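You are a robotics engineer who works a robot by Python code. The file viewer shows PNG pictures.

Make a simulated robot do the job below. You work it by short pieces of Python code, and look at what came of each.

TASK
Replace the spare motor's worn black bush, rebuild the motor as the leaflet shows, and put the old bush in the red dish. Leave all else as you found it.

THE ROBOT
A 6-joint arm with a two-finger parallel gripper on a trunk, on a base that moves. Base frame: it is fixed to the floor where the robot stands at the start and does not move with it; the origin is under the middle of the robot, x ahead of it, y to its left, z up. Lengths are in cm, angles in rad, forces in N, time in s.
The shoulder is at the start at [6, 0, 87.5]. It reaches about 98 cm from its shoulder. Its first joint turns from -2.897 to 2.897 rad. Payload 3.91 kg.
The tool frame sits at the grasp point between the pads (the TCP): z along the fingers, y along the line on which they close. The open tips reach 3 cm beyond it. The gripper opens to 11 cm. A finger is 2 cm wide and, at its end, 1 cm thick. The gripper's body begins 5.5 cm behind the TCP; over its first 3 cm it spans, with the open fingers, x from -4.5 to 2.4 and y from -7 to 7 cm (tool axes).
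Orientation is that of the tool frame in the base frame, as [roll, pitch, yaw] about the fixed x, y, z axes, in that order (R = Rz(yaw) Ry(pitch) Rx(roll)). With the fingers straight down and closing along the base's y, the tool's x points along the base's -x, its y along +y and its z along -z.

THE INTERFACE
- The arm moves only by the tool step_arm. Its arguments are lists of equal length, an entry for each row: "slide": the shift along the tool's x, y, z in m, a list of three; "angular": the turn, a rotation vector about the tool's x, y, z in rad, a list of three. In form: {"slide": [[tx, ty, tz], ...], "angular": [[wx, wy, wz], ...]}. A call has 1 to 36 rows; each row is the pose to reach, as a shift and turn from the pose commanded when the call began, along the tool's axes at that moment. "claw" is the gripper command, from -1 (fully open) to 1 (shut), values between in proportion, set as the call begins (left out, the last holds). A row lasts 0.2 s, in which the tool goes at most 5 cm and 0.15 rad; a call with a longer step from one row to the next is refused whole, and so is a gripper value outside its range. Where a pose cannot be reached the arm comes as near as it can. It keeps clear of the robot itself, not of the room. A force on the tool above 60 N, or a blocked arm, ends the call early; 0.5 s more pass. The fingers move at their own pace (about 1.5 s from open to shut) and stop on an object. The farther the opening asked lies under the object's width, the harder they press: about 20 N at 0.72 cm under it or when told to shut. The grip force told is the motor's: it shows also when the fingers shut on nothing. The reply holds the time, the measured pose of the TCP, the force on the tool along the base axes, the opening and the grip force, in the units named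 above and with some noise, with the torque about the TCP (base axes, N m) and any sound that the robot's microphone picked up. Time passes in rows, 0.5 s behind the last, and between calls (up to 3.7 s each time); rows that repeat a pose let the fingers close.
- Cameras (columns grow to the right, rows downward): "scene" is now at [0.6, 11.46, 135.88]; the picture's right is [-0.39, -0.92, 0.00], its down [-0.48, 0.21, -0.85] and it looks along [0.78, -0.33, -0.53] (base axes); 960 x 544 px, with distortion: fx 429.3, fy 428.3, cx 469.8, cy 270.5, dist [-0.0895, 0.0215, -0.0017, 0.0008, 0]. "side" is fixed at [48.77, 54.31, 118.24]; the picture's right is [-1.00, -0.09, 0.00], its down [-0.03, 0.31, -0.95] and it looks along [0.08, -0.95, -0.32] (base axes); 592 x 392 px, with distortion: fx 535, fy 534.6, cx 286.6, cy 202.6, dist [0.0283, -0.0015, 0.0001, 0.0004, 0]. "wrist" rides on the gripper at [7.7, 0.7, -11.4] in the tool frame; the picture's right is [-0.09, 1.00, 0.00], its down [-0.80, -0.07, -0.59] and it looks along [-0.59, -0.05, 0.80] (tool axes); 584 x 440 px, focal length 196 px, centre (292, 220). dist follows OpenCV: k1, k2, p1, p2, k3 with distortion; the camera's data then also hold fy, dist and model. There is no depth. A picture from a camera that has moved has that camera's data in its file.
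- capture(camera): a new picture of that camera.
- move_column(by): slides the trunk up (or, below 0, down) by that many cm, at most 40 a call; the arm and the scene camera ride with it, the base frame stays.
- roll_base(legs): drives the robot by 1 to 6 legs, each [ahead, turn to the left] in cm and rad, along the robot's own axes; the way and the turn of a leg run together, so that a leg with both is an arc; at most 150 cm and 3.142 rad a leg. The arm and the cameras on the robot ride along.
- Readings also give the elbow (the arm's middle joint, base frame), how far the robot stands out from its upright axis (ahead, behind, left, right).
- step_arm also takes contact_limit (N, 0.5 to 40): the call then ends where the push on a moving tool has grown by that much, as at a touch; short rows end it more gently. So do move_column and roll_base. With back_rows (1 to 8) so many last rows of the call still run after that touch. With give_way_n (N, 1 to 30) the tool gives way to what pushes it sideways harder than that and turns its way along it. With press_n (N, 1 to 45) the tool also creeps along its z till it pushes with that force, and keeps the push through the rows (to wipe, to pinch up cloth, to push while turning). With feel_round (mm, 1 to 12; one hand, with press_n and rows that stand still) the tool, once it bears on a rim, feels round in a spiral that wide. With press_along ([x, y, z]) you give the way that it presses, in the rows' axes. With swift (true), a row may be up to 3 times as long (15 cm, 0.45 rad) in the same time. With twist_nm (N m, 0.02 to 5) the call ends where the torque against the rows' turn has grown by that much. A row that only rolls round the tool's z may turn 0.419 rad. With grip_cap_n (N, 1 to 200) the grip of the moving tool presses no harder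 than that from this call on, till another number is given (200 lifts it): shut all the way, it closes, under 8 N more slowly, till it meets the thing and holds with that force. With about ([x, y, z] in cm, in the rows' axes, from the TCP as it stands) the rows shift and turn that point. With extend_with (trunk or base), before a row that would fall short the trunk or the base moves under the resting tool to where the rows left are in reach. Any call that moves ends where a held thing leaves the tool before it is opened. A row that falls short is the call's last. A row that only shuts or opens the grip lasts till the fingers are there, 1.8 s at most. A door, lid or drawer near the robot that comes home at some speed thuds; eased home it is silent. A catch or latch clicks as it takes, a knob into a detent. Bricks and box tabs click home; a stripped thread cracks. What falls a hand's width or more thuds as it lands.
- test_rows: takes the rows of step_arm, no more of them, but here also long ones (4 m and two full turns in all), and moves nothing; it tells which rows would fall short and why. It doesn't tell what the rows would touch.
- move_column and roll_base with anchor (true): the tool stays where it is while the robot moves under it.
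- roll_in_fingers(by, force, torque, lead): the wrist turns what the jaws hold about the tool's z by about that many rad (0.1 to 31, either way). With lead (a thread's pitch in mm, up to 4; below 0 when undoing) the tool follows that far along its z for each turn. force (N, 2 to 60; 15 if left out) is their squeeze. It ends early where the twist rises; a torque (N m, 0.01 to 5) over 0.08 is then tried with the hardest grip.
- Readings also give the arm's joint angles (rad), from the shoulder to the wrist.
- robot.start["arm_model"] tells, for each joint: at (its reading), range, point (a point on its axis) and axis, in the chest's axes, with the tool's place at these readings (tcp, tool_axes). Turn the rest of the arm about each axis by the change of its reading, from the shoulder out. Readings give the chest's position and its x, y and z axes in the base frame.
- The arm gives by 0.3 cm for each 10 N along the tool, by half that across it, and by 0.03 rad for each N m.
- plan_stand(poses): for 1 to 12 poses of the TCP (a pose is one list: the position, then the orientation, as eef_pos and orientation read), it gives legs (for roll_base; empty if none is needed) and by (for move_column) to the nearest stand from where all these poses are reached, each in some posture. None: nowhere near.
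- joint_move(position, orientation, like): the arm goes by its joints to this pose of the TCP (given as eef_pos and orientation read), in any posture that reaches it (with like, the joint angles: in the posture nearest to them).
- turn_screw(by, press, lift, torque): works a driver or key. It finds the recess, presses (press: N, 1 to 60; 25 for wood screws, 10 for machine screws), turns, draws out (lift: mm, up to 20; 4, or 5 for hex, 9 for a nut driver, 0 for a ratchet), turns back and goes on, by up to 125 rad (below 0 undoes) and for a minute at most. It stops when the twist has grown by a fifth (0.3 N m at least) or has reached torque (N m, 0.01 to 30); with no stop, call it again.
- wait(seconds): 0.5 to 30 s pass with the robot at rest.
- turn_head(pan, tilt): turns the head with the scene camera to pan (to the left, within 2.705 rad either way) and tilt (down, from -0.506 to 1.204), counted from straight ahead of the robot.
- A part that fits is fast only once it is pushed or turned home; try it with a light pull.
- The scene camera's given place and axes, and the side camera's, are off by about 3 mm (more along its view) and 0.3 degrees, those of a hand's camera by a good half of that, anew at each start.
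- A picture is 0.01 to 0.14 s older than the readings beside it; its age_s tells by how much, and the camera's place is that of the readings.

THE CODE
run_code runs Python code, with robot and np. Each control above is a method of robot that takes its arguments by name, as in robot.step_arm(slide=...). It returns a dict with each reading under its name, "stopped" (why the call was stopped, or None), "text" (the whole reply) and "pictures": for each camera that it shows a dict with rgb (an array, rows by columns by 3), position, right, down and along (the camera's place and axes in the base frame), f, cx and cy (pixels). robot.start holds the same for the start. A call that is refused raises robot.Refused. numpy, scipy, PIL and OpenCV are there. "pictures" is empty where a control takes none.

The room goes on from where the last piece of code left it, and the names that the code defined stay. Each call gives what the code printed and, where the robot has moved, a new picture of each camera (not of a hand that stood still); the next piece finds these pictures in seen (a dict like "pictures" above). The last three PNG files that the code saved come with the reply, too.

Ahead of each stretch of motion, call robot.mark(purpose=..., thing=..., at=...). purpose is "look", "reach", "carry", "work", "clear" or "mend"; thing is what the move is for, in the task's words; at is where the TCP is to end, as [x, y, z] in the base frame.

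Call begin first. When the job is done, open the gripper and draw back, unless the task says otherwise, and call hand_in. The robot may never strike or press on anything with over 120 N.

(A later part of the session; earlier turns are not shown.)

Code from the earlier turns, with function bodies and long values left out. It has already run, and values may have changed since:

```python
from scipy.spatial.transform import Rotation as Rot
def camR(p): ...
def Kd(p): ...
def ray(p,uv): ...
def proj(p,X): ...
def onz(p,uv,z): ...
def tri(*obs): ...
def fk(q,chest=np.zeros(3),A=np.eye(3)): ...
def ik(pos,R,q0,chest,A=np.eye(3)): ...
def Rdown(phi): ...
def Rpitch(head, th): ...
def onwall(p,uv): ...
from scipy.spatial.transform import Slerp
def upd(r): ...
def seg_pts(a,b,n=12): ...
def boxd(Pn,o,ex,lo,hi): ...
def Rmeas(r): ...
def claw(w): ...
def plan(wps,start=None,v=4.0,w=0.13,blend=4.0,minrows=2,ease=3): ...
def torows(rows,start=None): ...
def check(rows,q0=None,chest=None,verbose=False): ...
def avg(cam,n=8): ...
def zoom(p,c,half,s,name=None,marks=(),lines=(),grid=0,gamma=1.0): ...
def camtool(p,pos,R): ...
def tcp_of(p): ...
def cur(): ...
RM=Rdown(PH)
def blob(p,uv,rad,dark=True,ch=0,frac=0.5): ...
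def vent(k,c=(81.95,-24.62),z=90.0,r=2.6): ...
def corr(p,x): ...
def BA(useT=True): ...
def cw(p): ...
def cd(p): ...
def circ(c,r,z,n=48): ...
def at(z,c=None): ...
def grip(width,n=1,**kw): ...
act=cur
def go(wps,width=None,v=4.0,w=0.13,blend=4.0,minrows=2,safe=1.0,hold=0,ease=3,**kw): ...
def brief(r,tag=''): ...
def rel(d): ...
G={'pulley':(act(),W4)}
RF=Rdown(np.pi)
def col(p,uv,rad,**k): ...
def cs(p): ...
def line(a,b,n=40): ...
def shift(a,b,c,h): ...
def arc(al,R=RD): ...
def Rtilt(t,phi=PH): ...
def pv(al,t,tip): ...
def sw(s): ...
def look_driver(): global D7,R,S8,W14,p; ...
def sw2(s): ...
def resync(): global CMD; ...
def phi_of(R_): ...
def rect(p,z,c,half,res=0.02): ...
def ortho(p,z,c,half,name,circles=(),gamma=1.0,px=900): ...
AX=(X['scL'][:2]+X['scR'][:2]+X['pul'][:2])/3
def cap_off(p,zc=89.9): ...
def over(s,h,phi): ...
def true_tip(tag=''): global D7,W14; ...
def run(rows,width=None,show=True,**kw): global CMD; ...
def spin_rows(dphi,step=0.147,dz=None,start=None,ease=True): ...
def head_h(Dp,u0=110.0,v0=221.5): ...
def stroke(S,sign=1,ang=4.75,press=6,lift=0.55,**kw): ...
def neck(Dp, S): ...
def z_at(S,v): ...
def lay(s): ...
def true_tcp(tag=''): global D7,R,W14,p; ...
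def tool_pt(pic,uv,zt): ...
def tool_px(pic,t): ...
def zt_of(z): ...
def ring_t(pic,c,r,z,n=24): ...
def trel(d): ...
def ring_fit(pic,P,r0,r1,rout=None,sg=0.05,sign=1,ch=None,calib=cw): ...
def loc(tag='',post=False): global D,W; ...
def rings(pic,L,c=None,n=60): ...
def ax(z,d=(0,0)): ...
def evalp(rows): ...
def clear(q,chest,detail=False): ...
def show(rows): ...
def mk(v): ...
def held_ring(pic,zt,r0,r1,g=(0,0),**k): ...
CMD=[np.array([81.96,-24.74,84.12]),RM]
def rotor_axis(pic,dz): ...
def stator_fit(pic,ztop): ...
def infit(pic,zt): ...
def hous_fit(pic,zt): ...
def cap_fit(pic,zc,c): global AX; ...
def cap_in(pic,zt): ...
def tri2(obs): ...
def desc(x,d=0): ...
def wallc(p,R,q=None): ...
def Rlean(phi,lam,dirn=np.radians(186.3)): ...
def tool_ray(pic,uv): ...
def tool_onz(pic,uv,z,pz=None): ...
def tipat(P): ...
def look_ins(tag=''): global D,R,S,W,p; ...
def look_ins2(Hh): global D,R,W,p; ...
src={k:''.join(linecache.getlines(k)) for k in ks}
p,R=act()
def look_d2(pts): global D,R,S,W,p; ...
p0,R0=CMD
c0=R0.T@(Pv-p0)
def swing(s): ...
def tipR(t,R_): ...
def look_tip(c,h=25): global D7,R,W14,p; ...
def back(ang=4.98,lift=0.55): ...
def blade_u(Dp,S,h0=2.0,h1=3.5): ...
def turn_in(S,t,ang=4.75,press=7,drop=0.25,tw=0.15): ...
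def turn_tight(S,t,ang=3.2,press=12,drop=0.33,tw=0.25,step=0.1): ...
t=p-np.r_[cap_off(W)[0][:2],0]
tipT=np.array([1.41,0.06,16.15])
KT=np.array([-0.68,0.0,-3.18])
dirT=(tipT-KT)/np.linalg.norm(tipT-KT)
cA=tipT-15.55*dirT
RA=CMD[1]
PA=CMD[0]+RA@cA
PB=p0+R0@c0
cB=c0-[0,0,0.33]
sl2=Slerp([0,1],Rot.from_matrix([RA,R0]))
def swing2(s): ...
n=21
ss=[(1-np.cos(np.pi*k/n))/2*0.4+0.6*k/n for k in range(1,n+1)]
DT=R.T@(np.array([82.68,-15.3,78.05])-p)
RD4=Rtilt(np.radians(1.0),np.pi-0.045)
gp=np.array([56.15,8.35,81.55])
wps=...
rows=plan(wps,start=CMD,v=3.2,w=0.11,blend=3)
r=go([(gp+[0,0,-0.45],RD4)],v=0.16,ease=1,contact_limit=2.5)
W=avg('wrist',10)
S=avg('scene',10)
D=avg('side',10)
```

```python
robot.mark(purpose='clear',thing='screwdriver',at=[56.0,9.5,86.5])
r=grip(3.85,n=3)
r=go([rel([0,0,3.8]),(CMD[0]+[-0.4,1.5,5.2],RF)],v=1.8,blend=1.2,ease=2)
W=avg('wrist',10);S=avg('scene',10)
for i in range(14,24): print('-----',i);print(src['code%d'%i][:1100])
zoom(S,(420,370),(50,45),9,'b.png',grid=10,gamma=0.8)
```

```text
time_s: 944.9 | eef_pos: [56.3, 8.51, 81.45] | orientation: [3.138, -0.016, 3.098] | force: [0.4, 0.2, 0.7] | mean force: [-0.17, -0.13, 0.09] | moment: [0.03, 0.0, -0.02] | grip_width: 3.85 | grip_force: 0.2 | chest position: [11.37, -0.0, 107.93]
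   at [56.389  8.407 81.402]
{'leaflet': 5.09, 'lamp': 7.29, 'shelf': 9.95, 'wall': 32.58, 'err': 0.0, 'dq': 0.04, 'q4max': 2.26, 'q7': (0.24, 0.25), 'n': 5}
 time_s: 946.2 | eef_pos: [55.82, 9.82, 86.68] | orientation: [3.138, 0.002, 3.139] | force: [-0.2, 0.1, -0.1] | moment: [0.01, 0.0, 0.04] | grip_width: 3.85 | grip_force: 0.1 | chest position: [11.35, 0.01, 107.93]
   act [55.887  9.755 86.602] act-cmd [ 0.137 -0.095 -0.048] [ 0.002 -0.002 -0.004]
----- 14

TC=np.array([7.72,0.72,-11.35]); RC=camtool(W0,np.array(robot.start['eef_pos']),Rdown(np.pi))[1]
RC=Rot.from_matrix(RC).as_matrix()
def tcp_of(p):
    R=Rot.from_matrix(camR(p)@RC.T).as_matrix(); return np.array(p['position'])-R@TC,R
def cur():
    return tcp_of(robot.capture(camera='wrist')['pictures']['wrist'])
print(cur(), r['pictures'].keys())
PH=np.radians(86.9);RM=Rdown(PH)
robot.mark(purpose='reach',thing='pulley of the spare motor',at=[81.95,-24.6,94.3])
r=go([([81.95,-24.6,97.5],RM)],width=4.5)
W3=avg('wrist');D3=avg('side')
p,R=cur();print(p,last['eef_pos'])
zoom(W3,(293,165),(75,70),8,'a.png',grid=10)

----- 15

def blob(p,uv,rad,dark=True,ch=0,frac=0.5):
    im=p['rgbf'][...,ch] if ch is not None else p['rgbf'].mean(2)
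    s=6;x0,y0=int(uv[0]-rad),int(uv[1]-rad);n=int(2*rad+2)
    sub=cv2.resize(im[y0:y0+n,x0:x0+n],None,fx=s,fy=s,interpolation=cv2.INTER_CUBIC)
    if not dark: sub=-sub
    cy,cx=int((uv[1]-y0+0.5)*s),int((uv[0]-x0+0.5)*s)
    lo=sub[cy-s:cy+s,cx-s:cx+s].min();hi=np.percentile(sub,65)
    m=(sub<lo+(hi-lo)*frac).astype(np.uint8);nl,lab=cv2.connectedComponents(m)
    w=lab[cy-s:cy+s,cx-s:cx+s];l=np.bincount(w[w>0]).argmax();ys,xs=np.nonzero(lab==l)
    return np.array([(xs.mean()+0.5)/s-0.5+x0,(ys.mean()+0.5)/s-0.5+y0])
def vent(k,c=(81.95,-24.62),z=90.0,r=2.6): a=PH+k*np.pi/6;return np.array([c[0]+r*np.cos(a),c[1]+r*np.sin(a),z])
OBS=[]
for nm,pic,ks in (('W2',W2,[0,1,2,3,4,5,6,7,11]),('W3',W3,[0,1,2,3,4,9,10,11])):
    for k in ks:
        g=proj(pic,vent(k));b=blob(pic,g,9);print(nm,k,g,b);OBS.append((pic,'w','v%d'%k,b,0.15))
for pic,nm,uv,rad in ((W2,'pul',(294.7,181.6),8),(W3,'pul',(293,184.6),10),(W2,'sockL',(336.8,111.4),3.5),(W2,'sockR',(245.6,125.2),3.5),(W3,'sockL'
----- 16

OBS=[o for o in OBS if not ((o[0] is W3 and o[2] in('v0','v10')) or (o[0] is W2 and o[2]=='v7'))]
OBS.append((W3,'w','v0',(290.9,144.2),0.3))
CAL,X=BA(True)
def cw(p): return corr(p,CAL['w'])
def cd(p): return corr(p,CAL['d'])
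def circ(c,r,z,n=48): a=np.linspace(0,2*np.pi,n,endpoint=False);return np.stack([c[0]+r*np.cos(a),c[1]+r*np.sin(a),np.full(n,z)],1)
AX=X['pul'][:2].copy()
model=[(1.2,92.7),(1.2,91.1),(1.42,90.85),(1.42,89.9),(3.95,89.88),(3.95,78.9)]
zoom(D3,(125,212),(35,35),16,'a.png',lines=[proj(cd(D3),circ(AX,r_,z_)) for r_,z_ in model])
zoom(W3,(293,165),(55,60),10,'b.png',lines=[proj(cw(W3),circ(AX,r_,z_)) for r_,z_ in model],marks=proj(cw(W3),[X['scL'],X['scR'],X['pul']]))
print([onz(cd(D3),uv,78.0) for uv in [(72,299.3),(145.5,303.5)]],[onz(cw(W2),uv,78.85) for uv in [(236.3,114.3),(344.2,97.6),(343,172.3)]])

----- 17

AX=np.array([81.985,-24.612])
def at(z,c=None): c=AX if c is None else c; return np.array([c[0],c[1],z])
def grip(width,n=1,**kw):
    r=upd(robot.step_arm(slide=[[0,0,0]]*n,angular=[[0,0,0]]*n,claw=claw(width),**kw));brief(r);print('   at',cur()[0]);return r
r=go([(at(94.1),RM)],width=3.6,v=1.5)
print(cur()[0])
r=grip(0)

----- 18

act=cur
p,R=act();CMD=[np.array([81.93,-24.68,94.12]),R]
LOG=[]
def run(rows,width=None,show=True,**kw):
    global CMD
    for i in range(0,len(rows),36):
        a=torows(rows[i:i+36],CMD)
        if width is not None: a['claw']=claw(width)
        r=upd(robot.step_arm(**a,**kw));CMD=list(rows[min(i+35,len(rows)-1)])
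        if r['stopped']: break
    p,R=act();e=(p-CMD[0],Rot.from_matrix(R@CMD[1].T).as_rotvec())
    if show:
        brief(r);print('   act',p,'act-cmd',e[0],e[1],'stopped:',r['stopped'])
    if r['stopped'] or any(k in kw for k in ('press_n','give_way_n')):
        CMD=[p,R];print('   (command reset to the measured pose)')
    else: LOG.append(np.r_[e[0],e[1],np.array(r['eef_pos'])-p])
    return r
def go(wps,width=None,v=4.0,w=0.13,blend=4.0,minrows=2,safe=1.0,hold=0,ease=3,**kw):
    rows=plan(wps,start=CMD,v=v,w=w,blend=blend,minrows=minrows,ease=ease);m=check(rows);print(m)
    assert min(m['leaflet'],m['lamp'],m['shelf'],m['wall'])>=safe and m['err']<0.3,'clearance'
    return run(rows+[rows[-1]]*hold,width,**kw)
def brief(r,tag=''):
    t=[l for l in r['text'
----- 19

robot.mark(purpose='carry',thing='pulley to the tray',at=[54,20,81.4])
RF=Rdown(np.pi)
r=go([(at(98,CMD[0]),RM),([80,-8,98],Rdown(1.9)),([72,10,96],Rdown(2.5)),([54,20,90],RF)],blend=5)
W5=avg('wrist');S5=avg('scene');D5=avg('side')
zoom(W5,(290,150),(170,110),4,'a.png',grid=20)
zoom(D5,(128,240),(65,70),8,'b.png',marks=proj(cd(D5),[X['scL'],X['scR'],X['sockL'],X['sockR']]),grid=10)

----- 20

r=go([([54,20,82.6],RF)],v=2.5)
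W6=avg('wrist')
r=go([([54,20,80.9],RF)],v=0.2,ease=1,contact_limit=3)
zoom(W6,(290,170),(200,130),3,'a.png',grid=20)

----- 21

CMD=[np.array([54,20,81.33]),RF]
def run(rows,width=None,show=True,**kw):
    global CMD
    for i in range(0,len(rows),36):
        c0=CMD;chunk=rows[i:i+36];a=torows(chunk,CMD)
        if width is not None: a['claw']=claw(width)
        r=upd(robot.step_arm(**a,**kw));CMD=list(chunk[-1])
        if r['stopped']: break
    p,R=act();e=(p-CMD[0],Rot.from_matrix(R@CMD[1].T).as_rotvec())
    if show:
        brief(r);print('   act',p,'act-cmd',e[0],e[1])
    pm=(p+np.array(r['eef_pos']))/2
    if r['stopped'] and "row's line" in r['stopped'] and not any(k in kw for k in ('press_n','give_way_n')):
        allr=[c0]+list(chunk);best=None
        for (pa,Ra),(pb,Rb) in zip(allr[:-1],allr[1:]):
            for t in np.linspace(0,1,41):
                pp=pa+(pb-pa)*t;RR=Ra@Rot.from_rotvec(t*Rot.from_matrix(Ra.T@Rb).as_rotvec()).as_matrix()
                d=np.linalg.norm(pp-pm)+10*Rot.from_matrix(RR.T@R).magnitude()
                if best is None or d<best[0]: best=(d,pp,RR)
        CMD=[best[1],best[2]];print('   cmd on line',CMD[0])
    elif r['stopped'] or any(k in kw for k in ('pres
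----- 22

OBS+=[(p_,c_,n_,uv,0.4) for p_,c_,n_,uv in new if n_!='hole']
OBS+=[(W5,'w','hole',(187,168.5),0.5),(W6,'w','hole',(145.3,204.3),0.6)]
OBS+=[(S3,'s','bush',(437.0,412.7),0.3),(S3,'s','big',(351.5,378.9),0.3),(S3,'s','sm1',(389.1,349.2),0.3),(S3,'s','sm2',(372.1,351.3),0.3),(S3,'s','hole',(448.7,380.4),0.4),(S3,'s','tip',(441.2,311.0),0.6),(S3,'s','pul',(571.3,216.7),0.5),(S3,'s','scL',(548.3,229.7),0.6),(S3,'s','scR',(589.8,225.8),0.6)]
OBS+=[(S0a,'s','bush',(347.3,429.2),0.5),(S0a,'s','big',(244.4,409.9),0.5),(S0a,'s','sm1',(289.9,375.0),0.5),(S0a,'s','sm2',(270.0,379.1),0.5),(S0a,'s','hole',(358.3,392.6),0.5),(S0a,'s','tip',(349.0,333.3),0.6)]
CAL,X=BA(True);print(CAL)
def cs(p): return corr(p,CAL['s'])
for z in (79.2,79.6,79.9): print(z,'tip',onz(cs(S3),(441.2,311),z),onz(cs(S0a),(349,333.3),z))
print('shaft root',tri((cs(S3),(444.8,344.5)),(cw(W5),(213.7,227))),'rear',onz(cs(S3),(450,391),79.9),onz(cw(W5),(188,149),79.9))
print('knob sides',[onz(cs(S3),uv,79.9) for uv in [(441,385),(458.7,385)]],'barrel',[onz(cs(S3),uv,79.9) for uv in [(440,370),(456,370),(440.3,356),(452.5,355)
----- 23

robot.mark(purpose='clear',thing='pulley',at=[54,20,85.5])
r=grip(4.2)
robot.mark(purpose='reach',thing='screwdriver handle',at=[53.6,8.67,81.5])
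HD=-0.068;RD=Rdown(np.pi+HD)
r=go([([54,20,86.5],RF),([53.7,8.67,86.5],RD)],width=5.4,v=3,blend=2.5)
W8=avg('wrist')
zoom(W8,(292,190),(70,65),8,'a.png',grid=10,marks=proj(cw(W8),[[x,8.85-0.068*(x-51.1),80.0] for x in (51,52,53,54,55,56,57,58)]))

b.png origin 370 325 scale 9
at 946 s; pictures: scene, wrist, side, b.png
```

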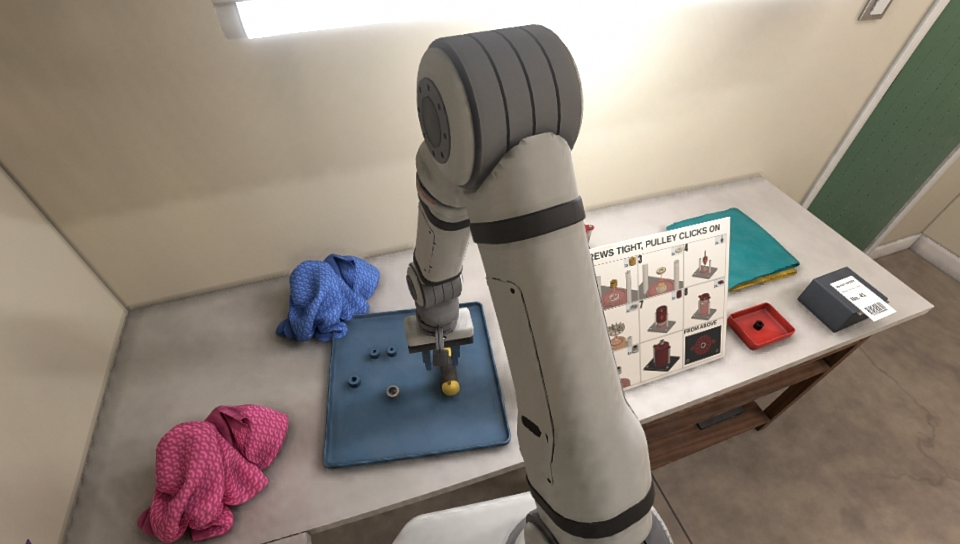

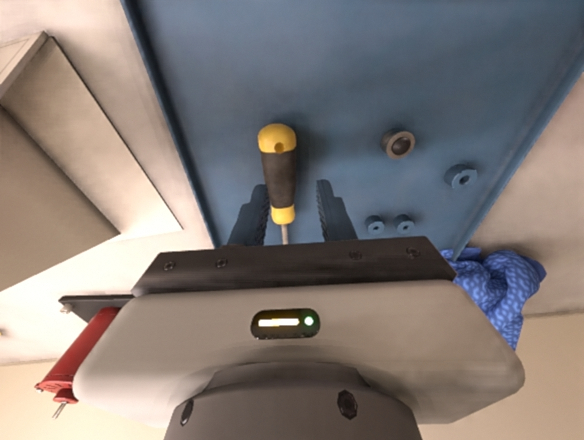

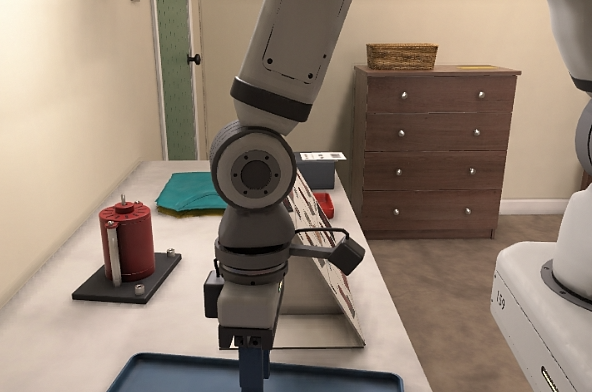

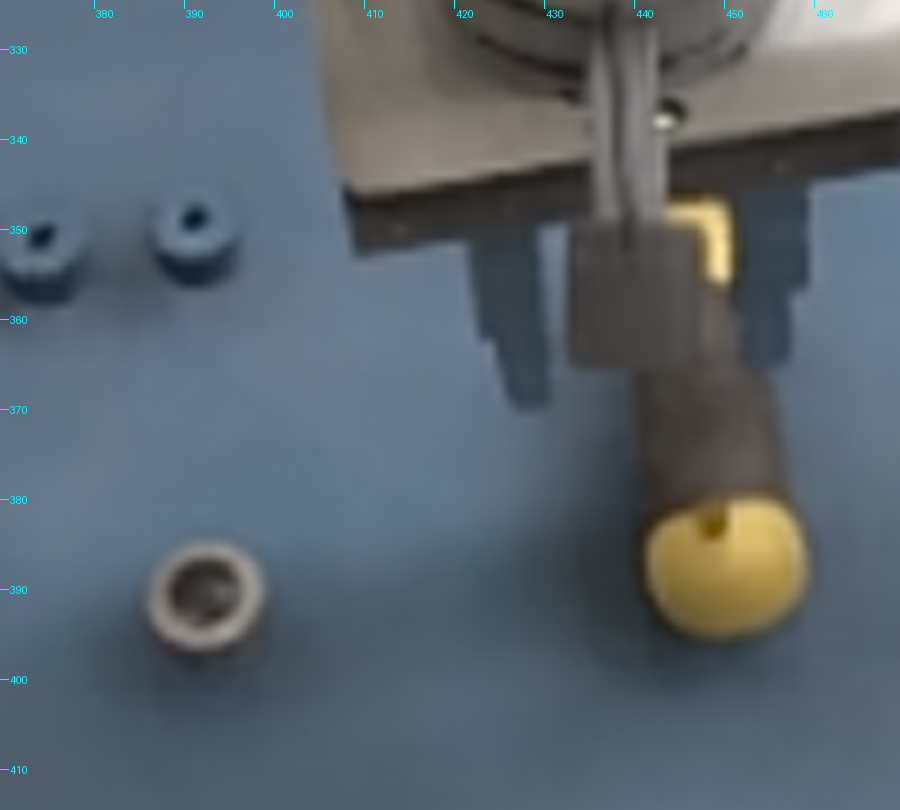

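```python
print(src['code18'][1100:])
Pp,e=tri((cs(S),(392.4,390.6)),(cw(W),(399.5,144.6)));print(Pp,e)
hv=np.r_[Pp[:2]-[0.12,0.05],84.0]
robot.mark(purpose='reach',thing='pulley',at=[float(hv[0]),float(hv[1]),81.5])
r=go([(np.r_[hv[:2],86.6]+[0.2,-1,0],RF),(hv,RF)],width=3.5,v=3,blend=2,ease=2,hold=1)
W=avg('wrist',10);p,R=act()
zoom(W,(292,185),28,15,'a.png',grid=5,gamma=0.7,marks=[proj(cw(W),Pp)])
zoom(G['pulley'][1],(292,195),28,15,'b.png',grid=5,gamma=0.7)
```

```text
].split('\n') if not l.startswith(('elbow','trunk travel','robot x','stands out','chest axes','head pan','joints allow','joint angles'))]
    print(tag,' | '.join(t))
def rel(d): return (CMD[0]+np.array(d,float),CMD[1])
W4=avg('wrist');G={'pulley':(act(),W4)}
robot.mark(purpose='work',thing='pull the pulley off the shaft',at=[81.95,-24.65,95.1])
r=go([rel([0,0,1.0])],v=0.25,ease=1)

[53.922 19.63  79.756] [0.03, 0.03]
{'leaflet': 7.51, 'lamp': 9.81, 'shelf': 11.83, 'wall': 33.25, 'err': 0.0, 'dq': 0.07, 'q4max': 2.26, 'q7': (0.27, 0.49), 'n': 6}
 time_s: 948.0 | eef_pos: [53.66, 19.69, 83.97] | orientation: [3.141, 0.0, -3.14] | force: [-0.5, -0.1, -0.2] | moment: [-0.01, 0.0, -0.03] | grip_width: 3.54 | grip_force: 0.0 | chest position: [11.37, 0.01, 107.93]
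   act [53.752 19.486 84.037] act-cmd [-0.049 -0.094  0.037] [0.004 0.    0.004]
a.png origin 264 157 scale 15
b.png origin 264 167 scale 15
at 948 s; pictures: scene, wrist, side, a.png, b.png
```

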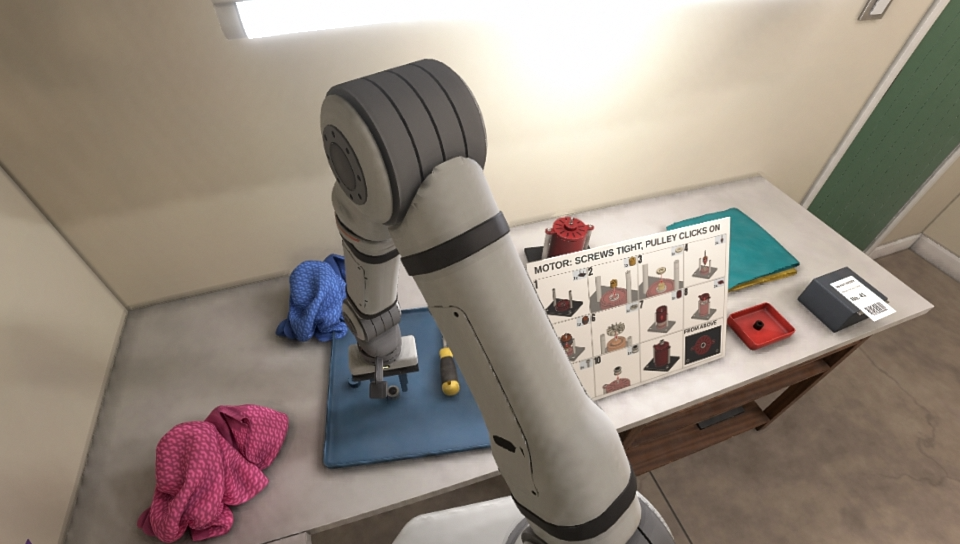

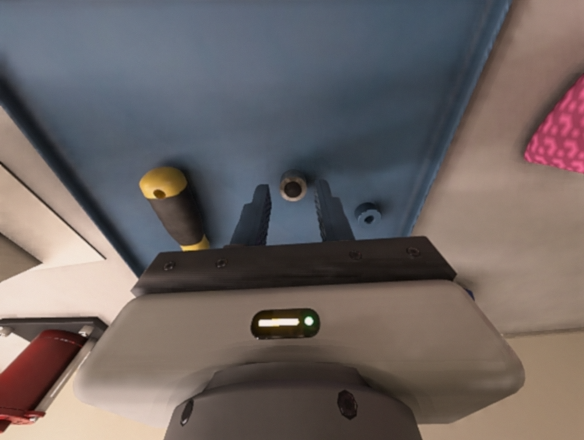

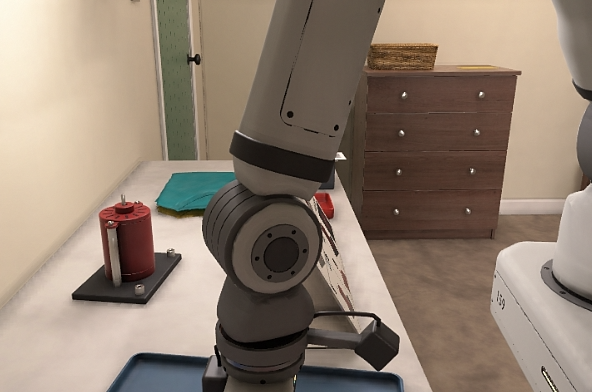

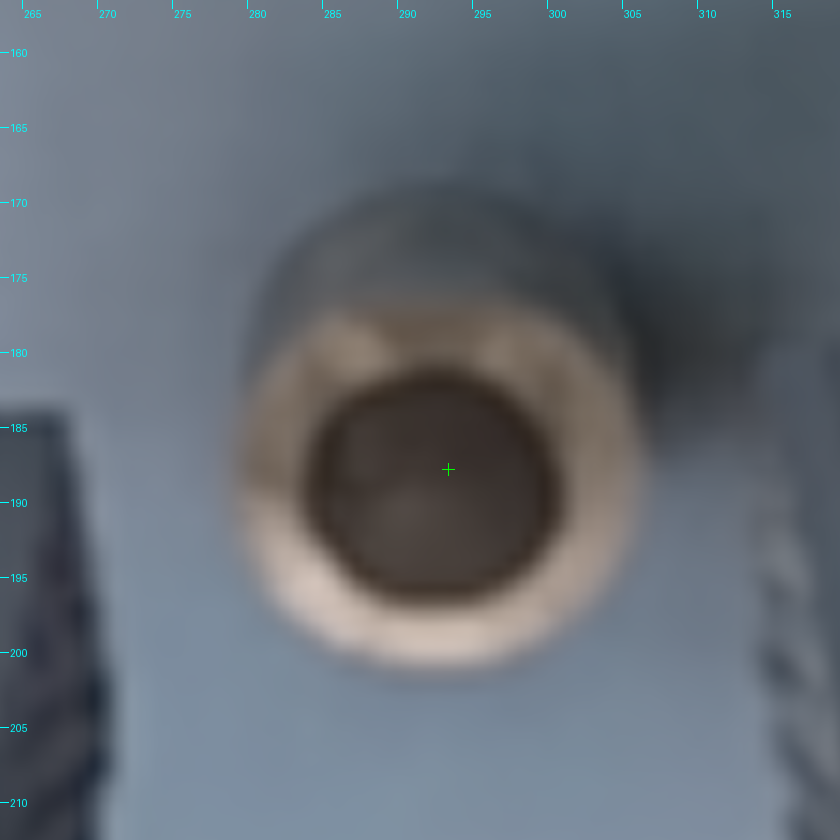

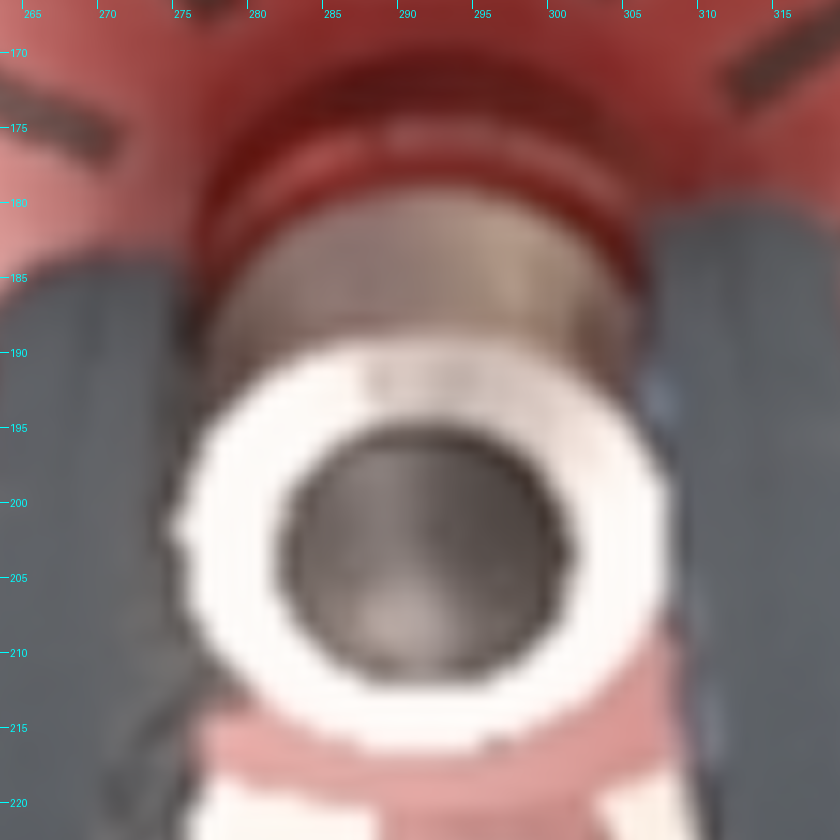

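```python
h=tool_onz(W,(292.5,189.0),79.97,84.02);g0=tool_pt(G['pulley'][1],(291.8,203.3),1.35);print(h,g0)
d=np.array([h[0]-0.02,h[1],0]);p1=trel(d+[0,0,1.0])[0];p2=np.r_[p1[:2],81.48]
rows=plan([(p1,RF),(p2+[0,0,0.5],RF)],start=CMD,v=0.5,ease=1)+plan([(p2,RF)],start=(p2+[0,0,0.5],RF),v=0.15,ease=1)
r=run(rows+[rows[-1]],width=3.1,contact_limit=3)
if r['stopped']: r=go([rel([0,0,0.13])],v=0.2,ease=1)
r=grip(0,grip_cap_n=200)
W=avg('wrist',10);p,R=act()
zoom(W,(292,195),28,15,'a.png',grid=5,gamma=0.7)
```

```text
[-0.159  0.045  4.05 ] [0.05  0.007 1.35 ]
 time_s: 950.4 | eef_pos: [54.01, 19.62, 81.58] | orientation: [3.141, 0.0, -3.14] | force: [0.3, 0.5, -0.3] | moment: [-0.02, 0.01, -0.01] | grip_width: 3.14 | grip_force: 0.0 | chest position: [11.36, -0.0, 107.93]
   act [54.047 19.656 81.5  ] act-cmd [0.066 0.03  0.02 ] [ 0.003 -0.     0.006]
 time_s: 951.2 | eef_pos: [54.03, 19.63, 81.57] | orientation: [3.141, 0.0, -3.14] | force: [-0.3, -0.5, 0.0] | mean force: [0.13, -0.14, 0.04] | moment: [0.0, 0.0, 0.01] | grip_width: 2.28 | grip_force: 19.7 | chest position: [11.37, -0.0, 107.93]
   at [54.065 19.664 81.489]
a.png origin 264 167 scale 15
at 951 s; pictures: scene, wrist, side, a.png
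```

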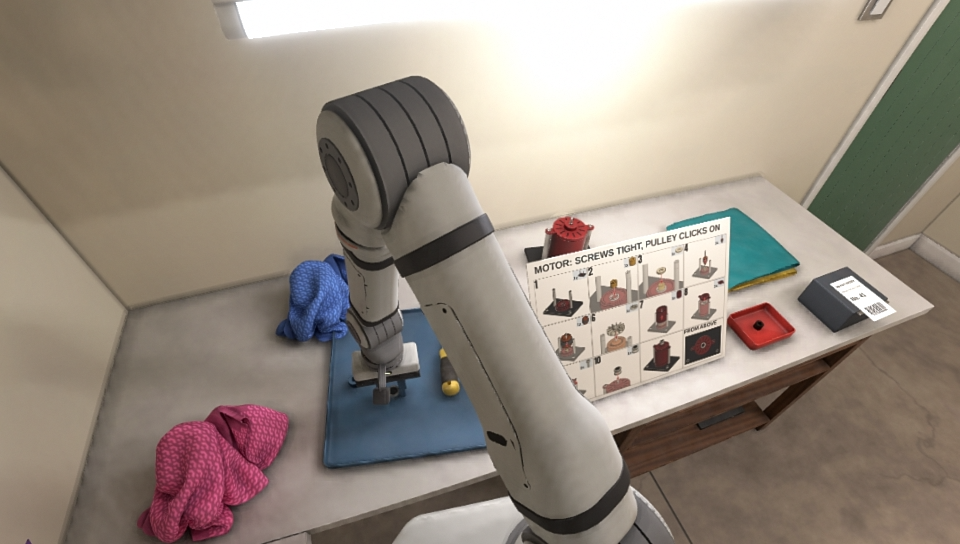

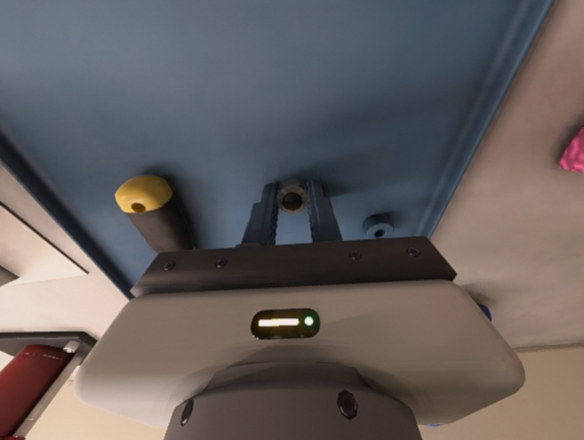

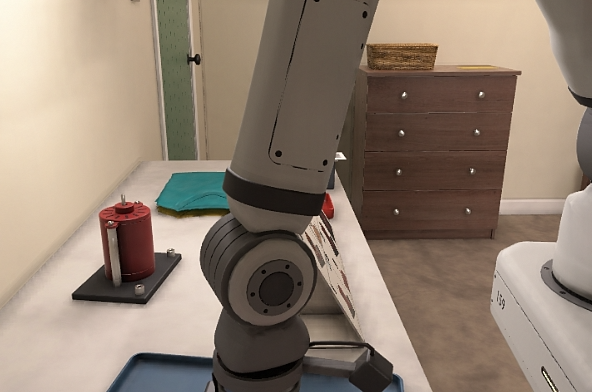

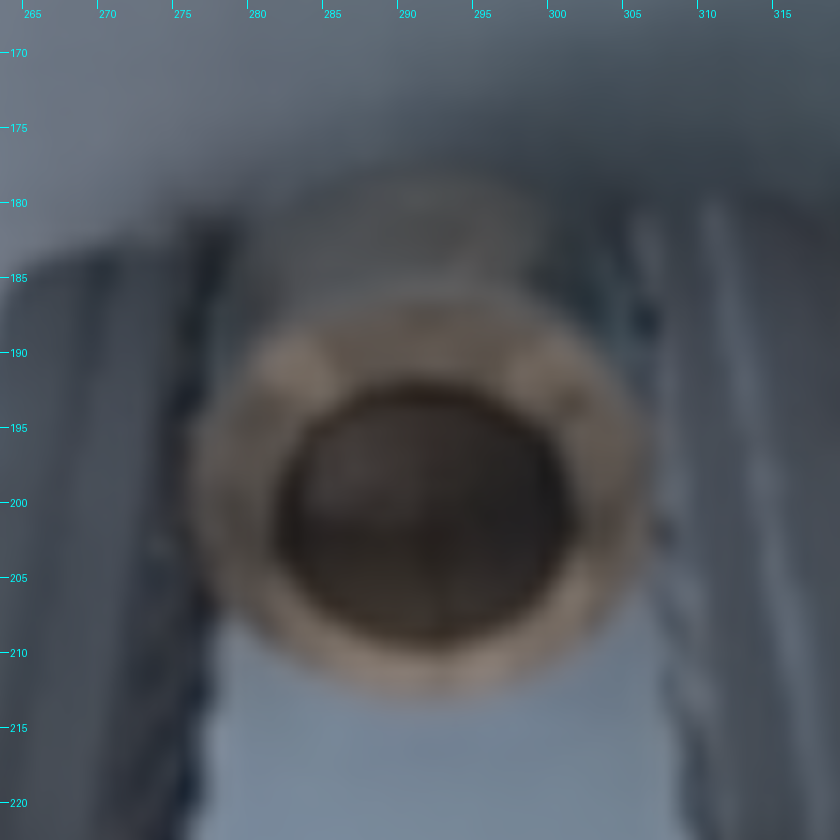

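```python
gP=tool_pt(W,(291.8,200.9),1.55);print(gP);PT=np.array([gP[0],gP[1],3.17])
tg=at(93.45)-RM@PT-np.array([0.07,0.15,0])
robot.mark(purpose='carry',thing='pulley to the shaft',at=[float(v) for v in tg])
wps=[(CMD[0]+[0,0,5.5],RF),(np.array([70,8,94.]),Rdown(2.45)),(np.array([80,-12,98.6]),Rdown(1.75)),(np.r_[tg[:2],98.6],RM),(tg,RM)]
r=go(wps,v=3.2,blend=3,hold=1)
def look_p():
    global W,D,p,R,t
    t=loc();p,R=act();b=t+R@PT;print('pulley bottom',b,'off',b-at(92.7))
    zoom(D,proj(cd(D),at(92.3)),(20,22),20,'a.png',grid=5,gamma=0.7,marks=proj(cd(D),[b,at(92.7),at(91.1)]))
    zoom(W,(292,185),35,12,'b.png',grid=5,gamma=0.8,marks=[tool_px(W,PT),proj(cw(W),at(90.85)+(p-t)*[1,1,0])])
    print('cap',cap_fit(W,89.9,AX),'grip',tool_pt(W,blob(W,(291.8,201),13,dark=True),1.55))
look_p()
```

```text
[0.14  0.013 1.55 ]
{'leaflet': 7.29, 'lamp': 5.92, 'shelf': 10.19, 'wall': 7.9, 'err': 0.0, 'dq': 0.08, 'q4max': 2.2, 'q7': (0.48, 1.26), 'n': 23}
 time_s: 956.3 | eef_pos: [82.04, -24.84, 96.79] | orientation: [-3.141, -0.004, 1.518] | force: [-0.4, -0.4, 0.4] | moment: [0.01, -0.04, 0.0] | grip_width: 2.28 | grip_force: 20.2 | chest position: [11.37, -0.01, 107.93]
   act [ 81.962 -24.892  96.866] act-cmd [0.047 0.002 0.246] [0.004 0.    0.003]
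 tcp [ 82.002 -24.985  96.866] off [-0.04   0.093] 0.971 cmd [ 81.915 -24.894  96.62 ]
pulley bottom [ 82.021 -24.831  93.697] off [ 0.015 -0.226  0.997]
a.png origin 103 174 scale 20
b.png origin 257 150 scale 12
cap (array([ 81.964, -24.536]), np.float64(-0.0027180592539390773), np.float64(-0.204)) grip [0.16  0.024 1.55 ]
at 956 s; pictures: scene, wrist, side, a.png, b.png
```

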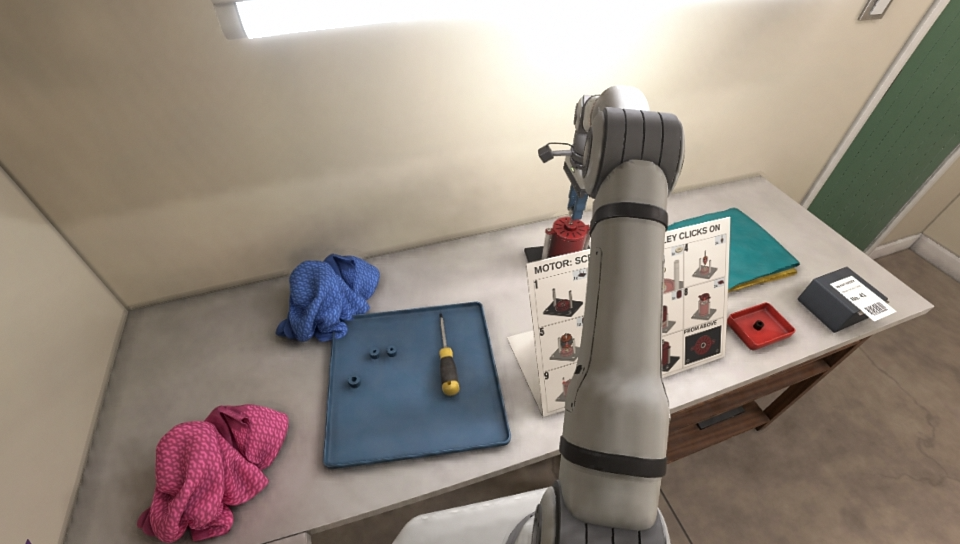

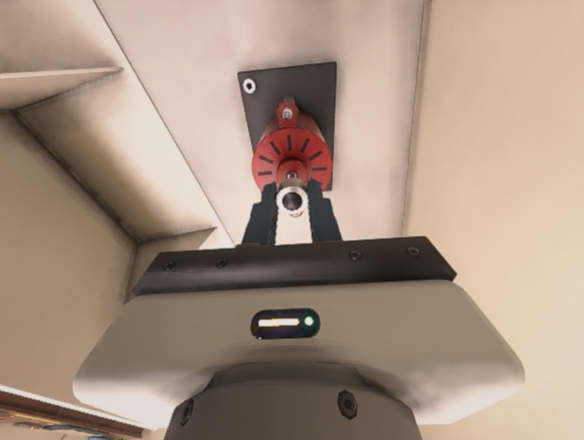

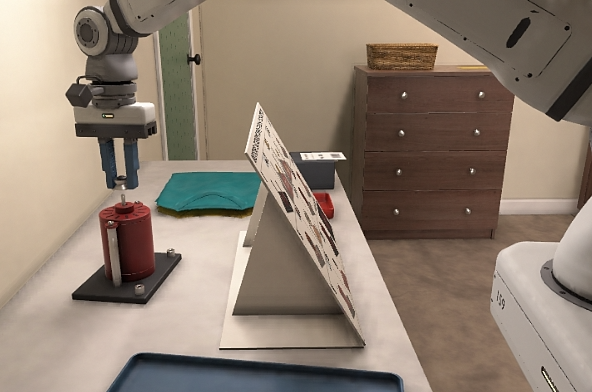

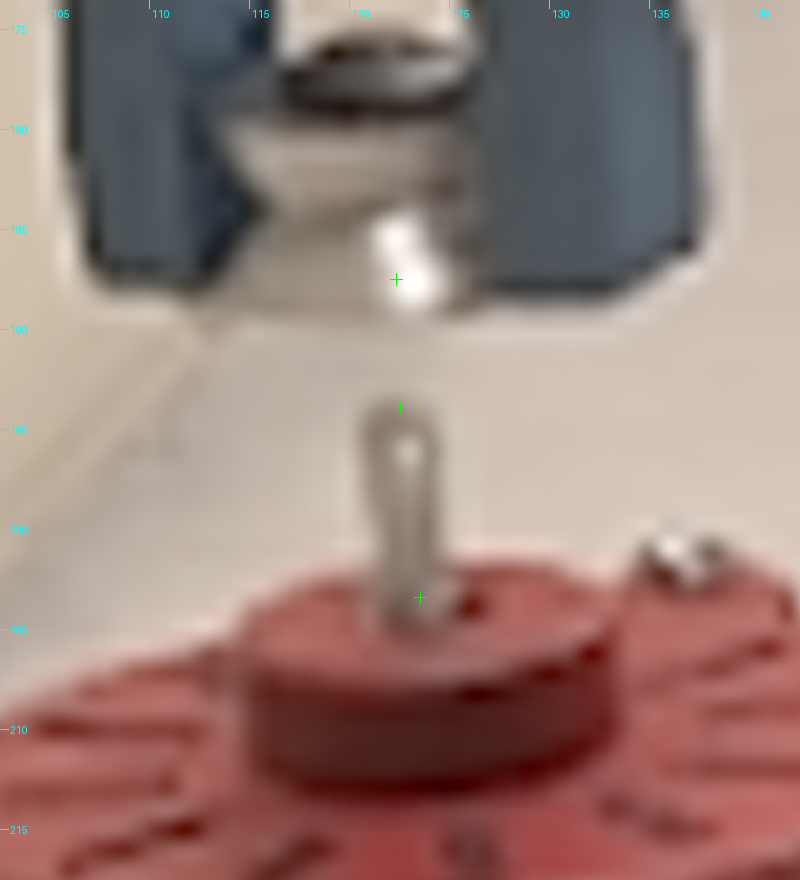

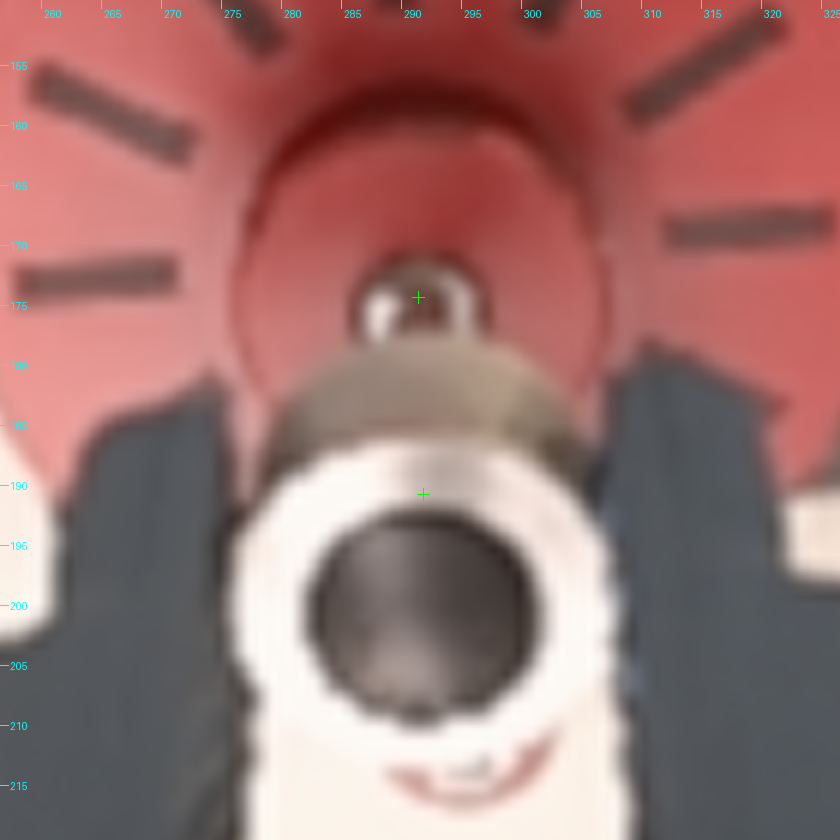

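```python
r=go([rel([-0.01,0.2,-0.35]),rel([-0.01,0.2,-0.75])],v=0.25,ease=1,hold=1,contact_limit=3)
look_p()
```

```text
{'leaflet': 12.16, 'lamp': 9.0, 'shelf': 13.95, 'wall': 7.89, 'err': 0.0, 'dq': 0.0, 'q4max': 1.1, 'q7': (1.26, 1.26), 'n': 5}
 time_s: 957.8 | eef_pos: [82.04, -24.75, 95.88] | orientation: [-3.141, -0.004, 1.518] | force: [0.4, 0.6, -0.9] | moment: [0.01, 0.0, 0.0] | grip_width: 2.28 | grip_force: 20.0 | chest position: [11.38, -0.0, 107.93]
   act [ 82.009 -24.788  95.959] act-cmd [ 0.103 -0.093  0.089] [ 0.004 -0.001  0.002]
 tcp [ 82.114 -24.724  95.959] off [-0.105 -0.063] 0.971 cmd [ 81.905 -24.694  95.87 ]
pulley bottom [ 82.137 -24.573  92.79 ] off [0.13  0.032 0.09 ]
a.png origin 103 174 scale 20
b.png origin 257 150 scale 12
cap (array([ 81.905, -24.673]), np.float64(-0.0008403388474982236), np.float64(-0.195)) grip [0.159 0.023 1.55 ]
at 958 s; pictures: scene, wrist, side, a.png, b.png
```

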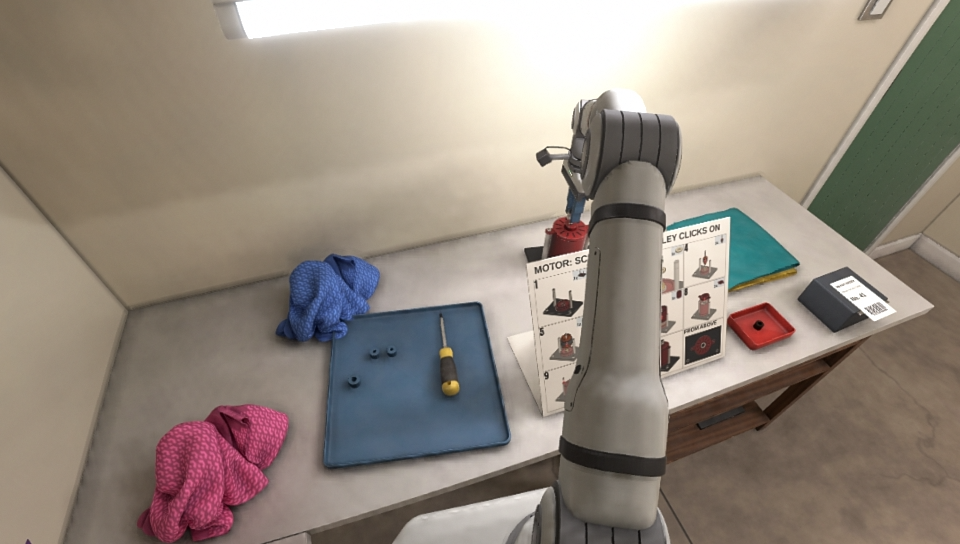

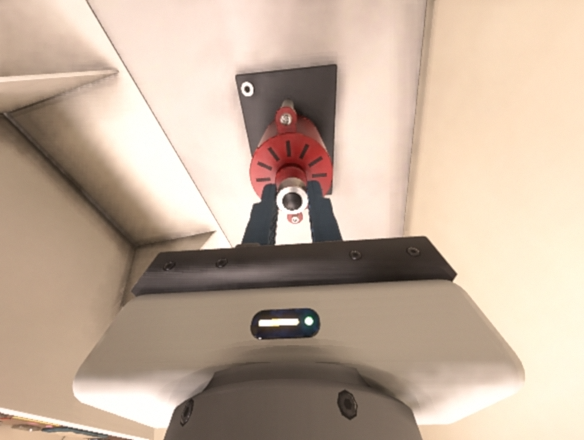

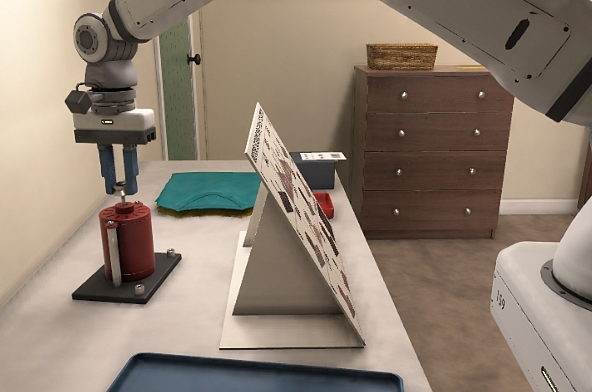

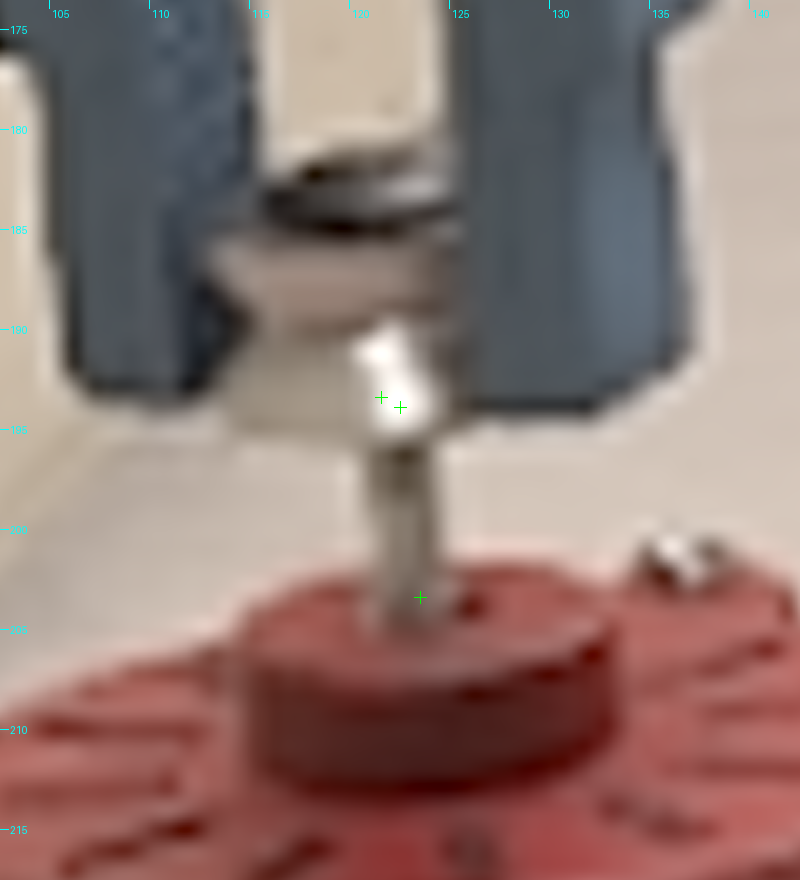

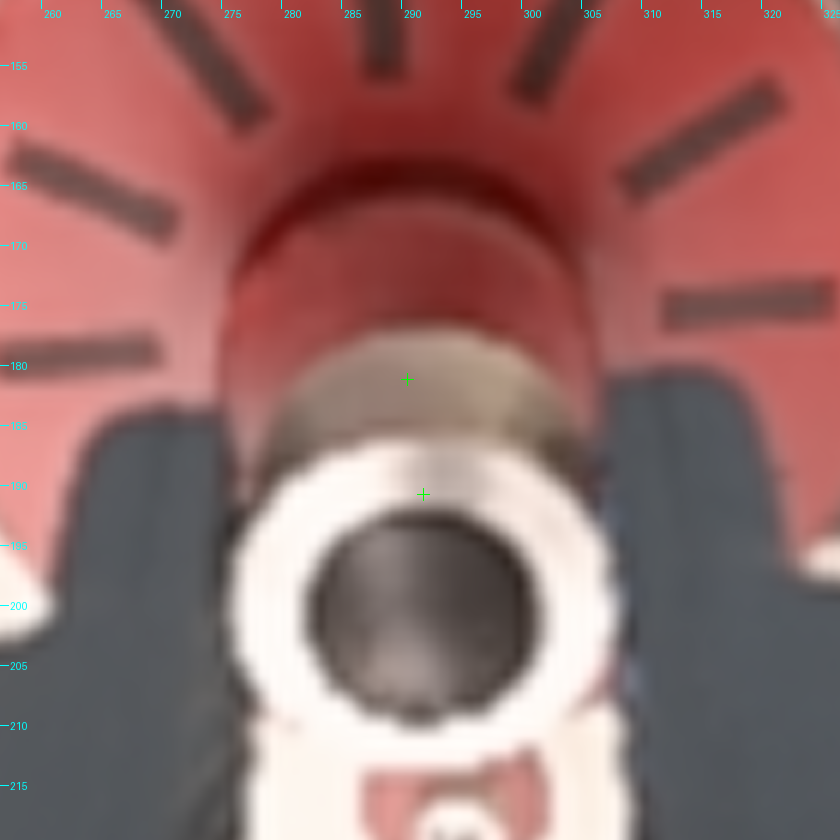

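```python
robot.mark(purpose='work',thing='press the pulley onto the shaft',at=[81.99,-24.75,94.27])
pa=rel([-0.13,-0.04,0])[0];z0=CMD[0][2]
rows=[(pa,RM),(pa,RM)]+plan([(pa-[0,0,1.75],RM)],start=(pa,RM),v=0.14,ease=1)
r=run(rows,contact_limit=4);print(z0-CMD[0][2])
look_p()
```

```text
time_s: 961.7 | eef_pos: [82.03, -24.76, 94.37] | orientation: [-3.141, -0.004, 1.518] | force: [-0.1, 0.7, -0.7] | moment: [0.02, -0.05, 0.0] | grip_width: 2.28 | grip_force: 20.3 | chest position: [11.39, -0.01, 107.93] | heard: snap | stopped in row 16: the force on the tool changed by as much as was asked; the commanded pose now lies on the row's line, as far along as the tool got
   act [ 81.941 -24.829  94.408] act-cmd [ 0.166 -0.095  0.288] [0.003 0.    0.003]
   cmd on line [ 81.775 -24.734  94.388]
1.4815340909090935
 tcp [ 81.986 -24.818  94.408] off [-0.044 -0.011] 0.966 cmd [ 81.775 -24.734  94.388]
pulley bottom [ 82.005 -24.67   91.238] off [-0.001 -0.064 -1.462]
a.png origin 103 174 scale 20
b.png origin 257 150 scale 12
cap (array([ 81.968, -24.605]), np.float64(0.0001161611880607341), np.float64(-0.189)) grip [0.164 0.024 1.55 ]
at 962 s; pictures: scene, wrist, side, a.png, b.png
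```

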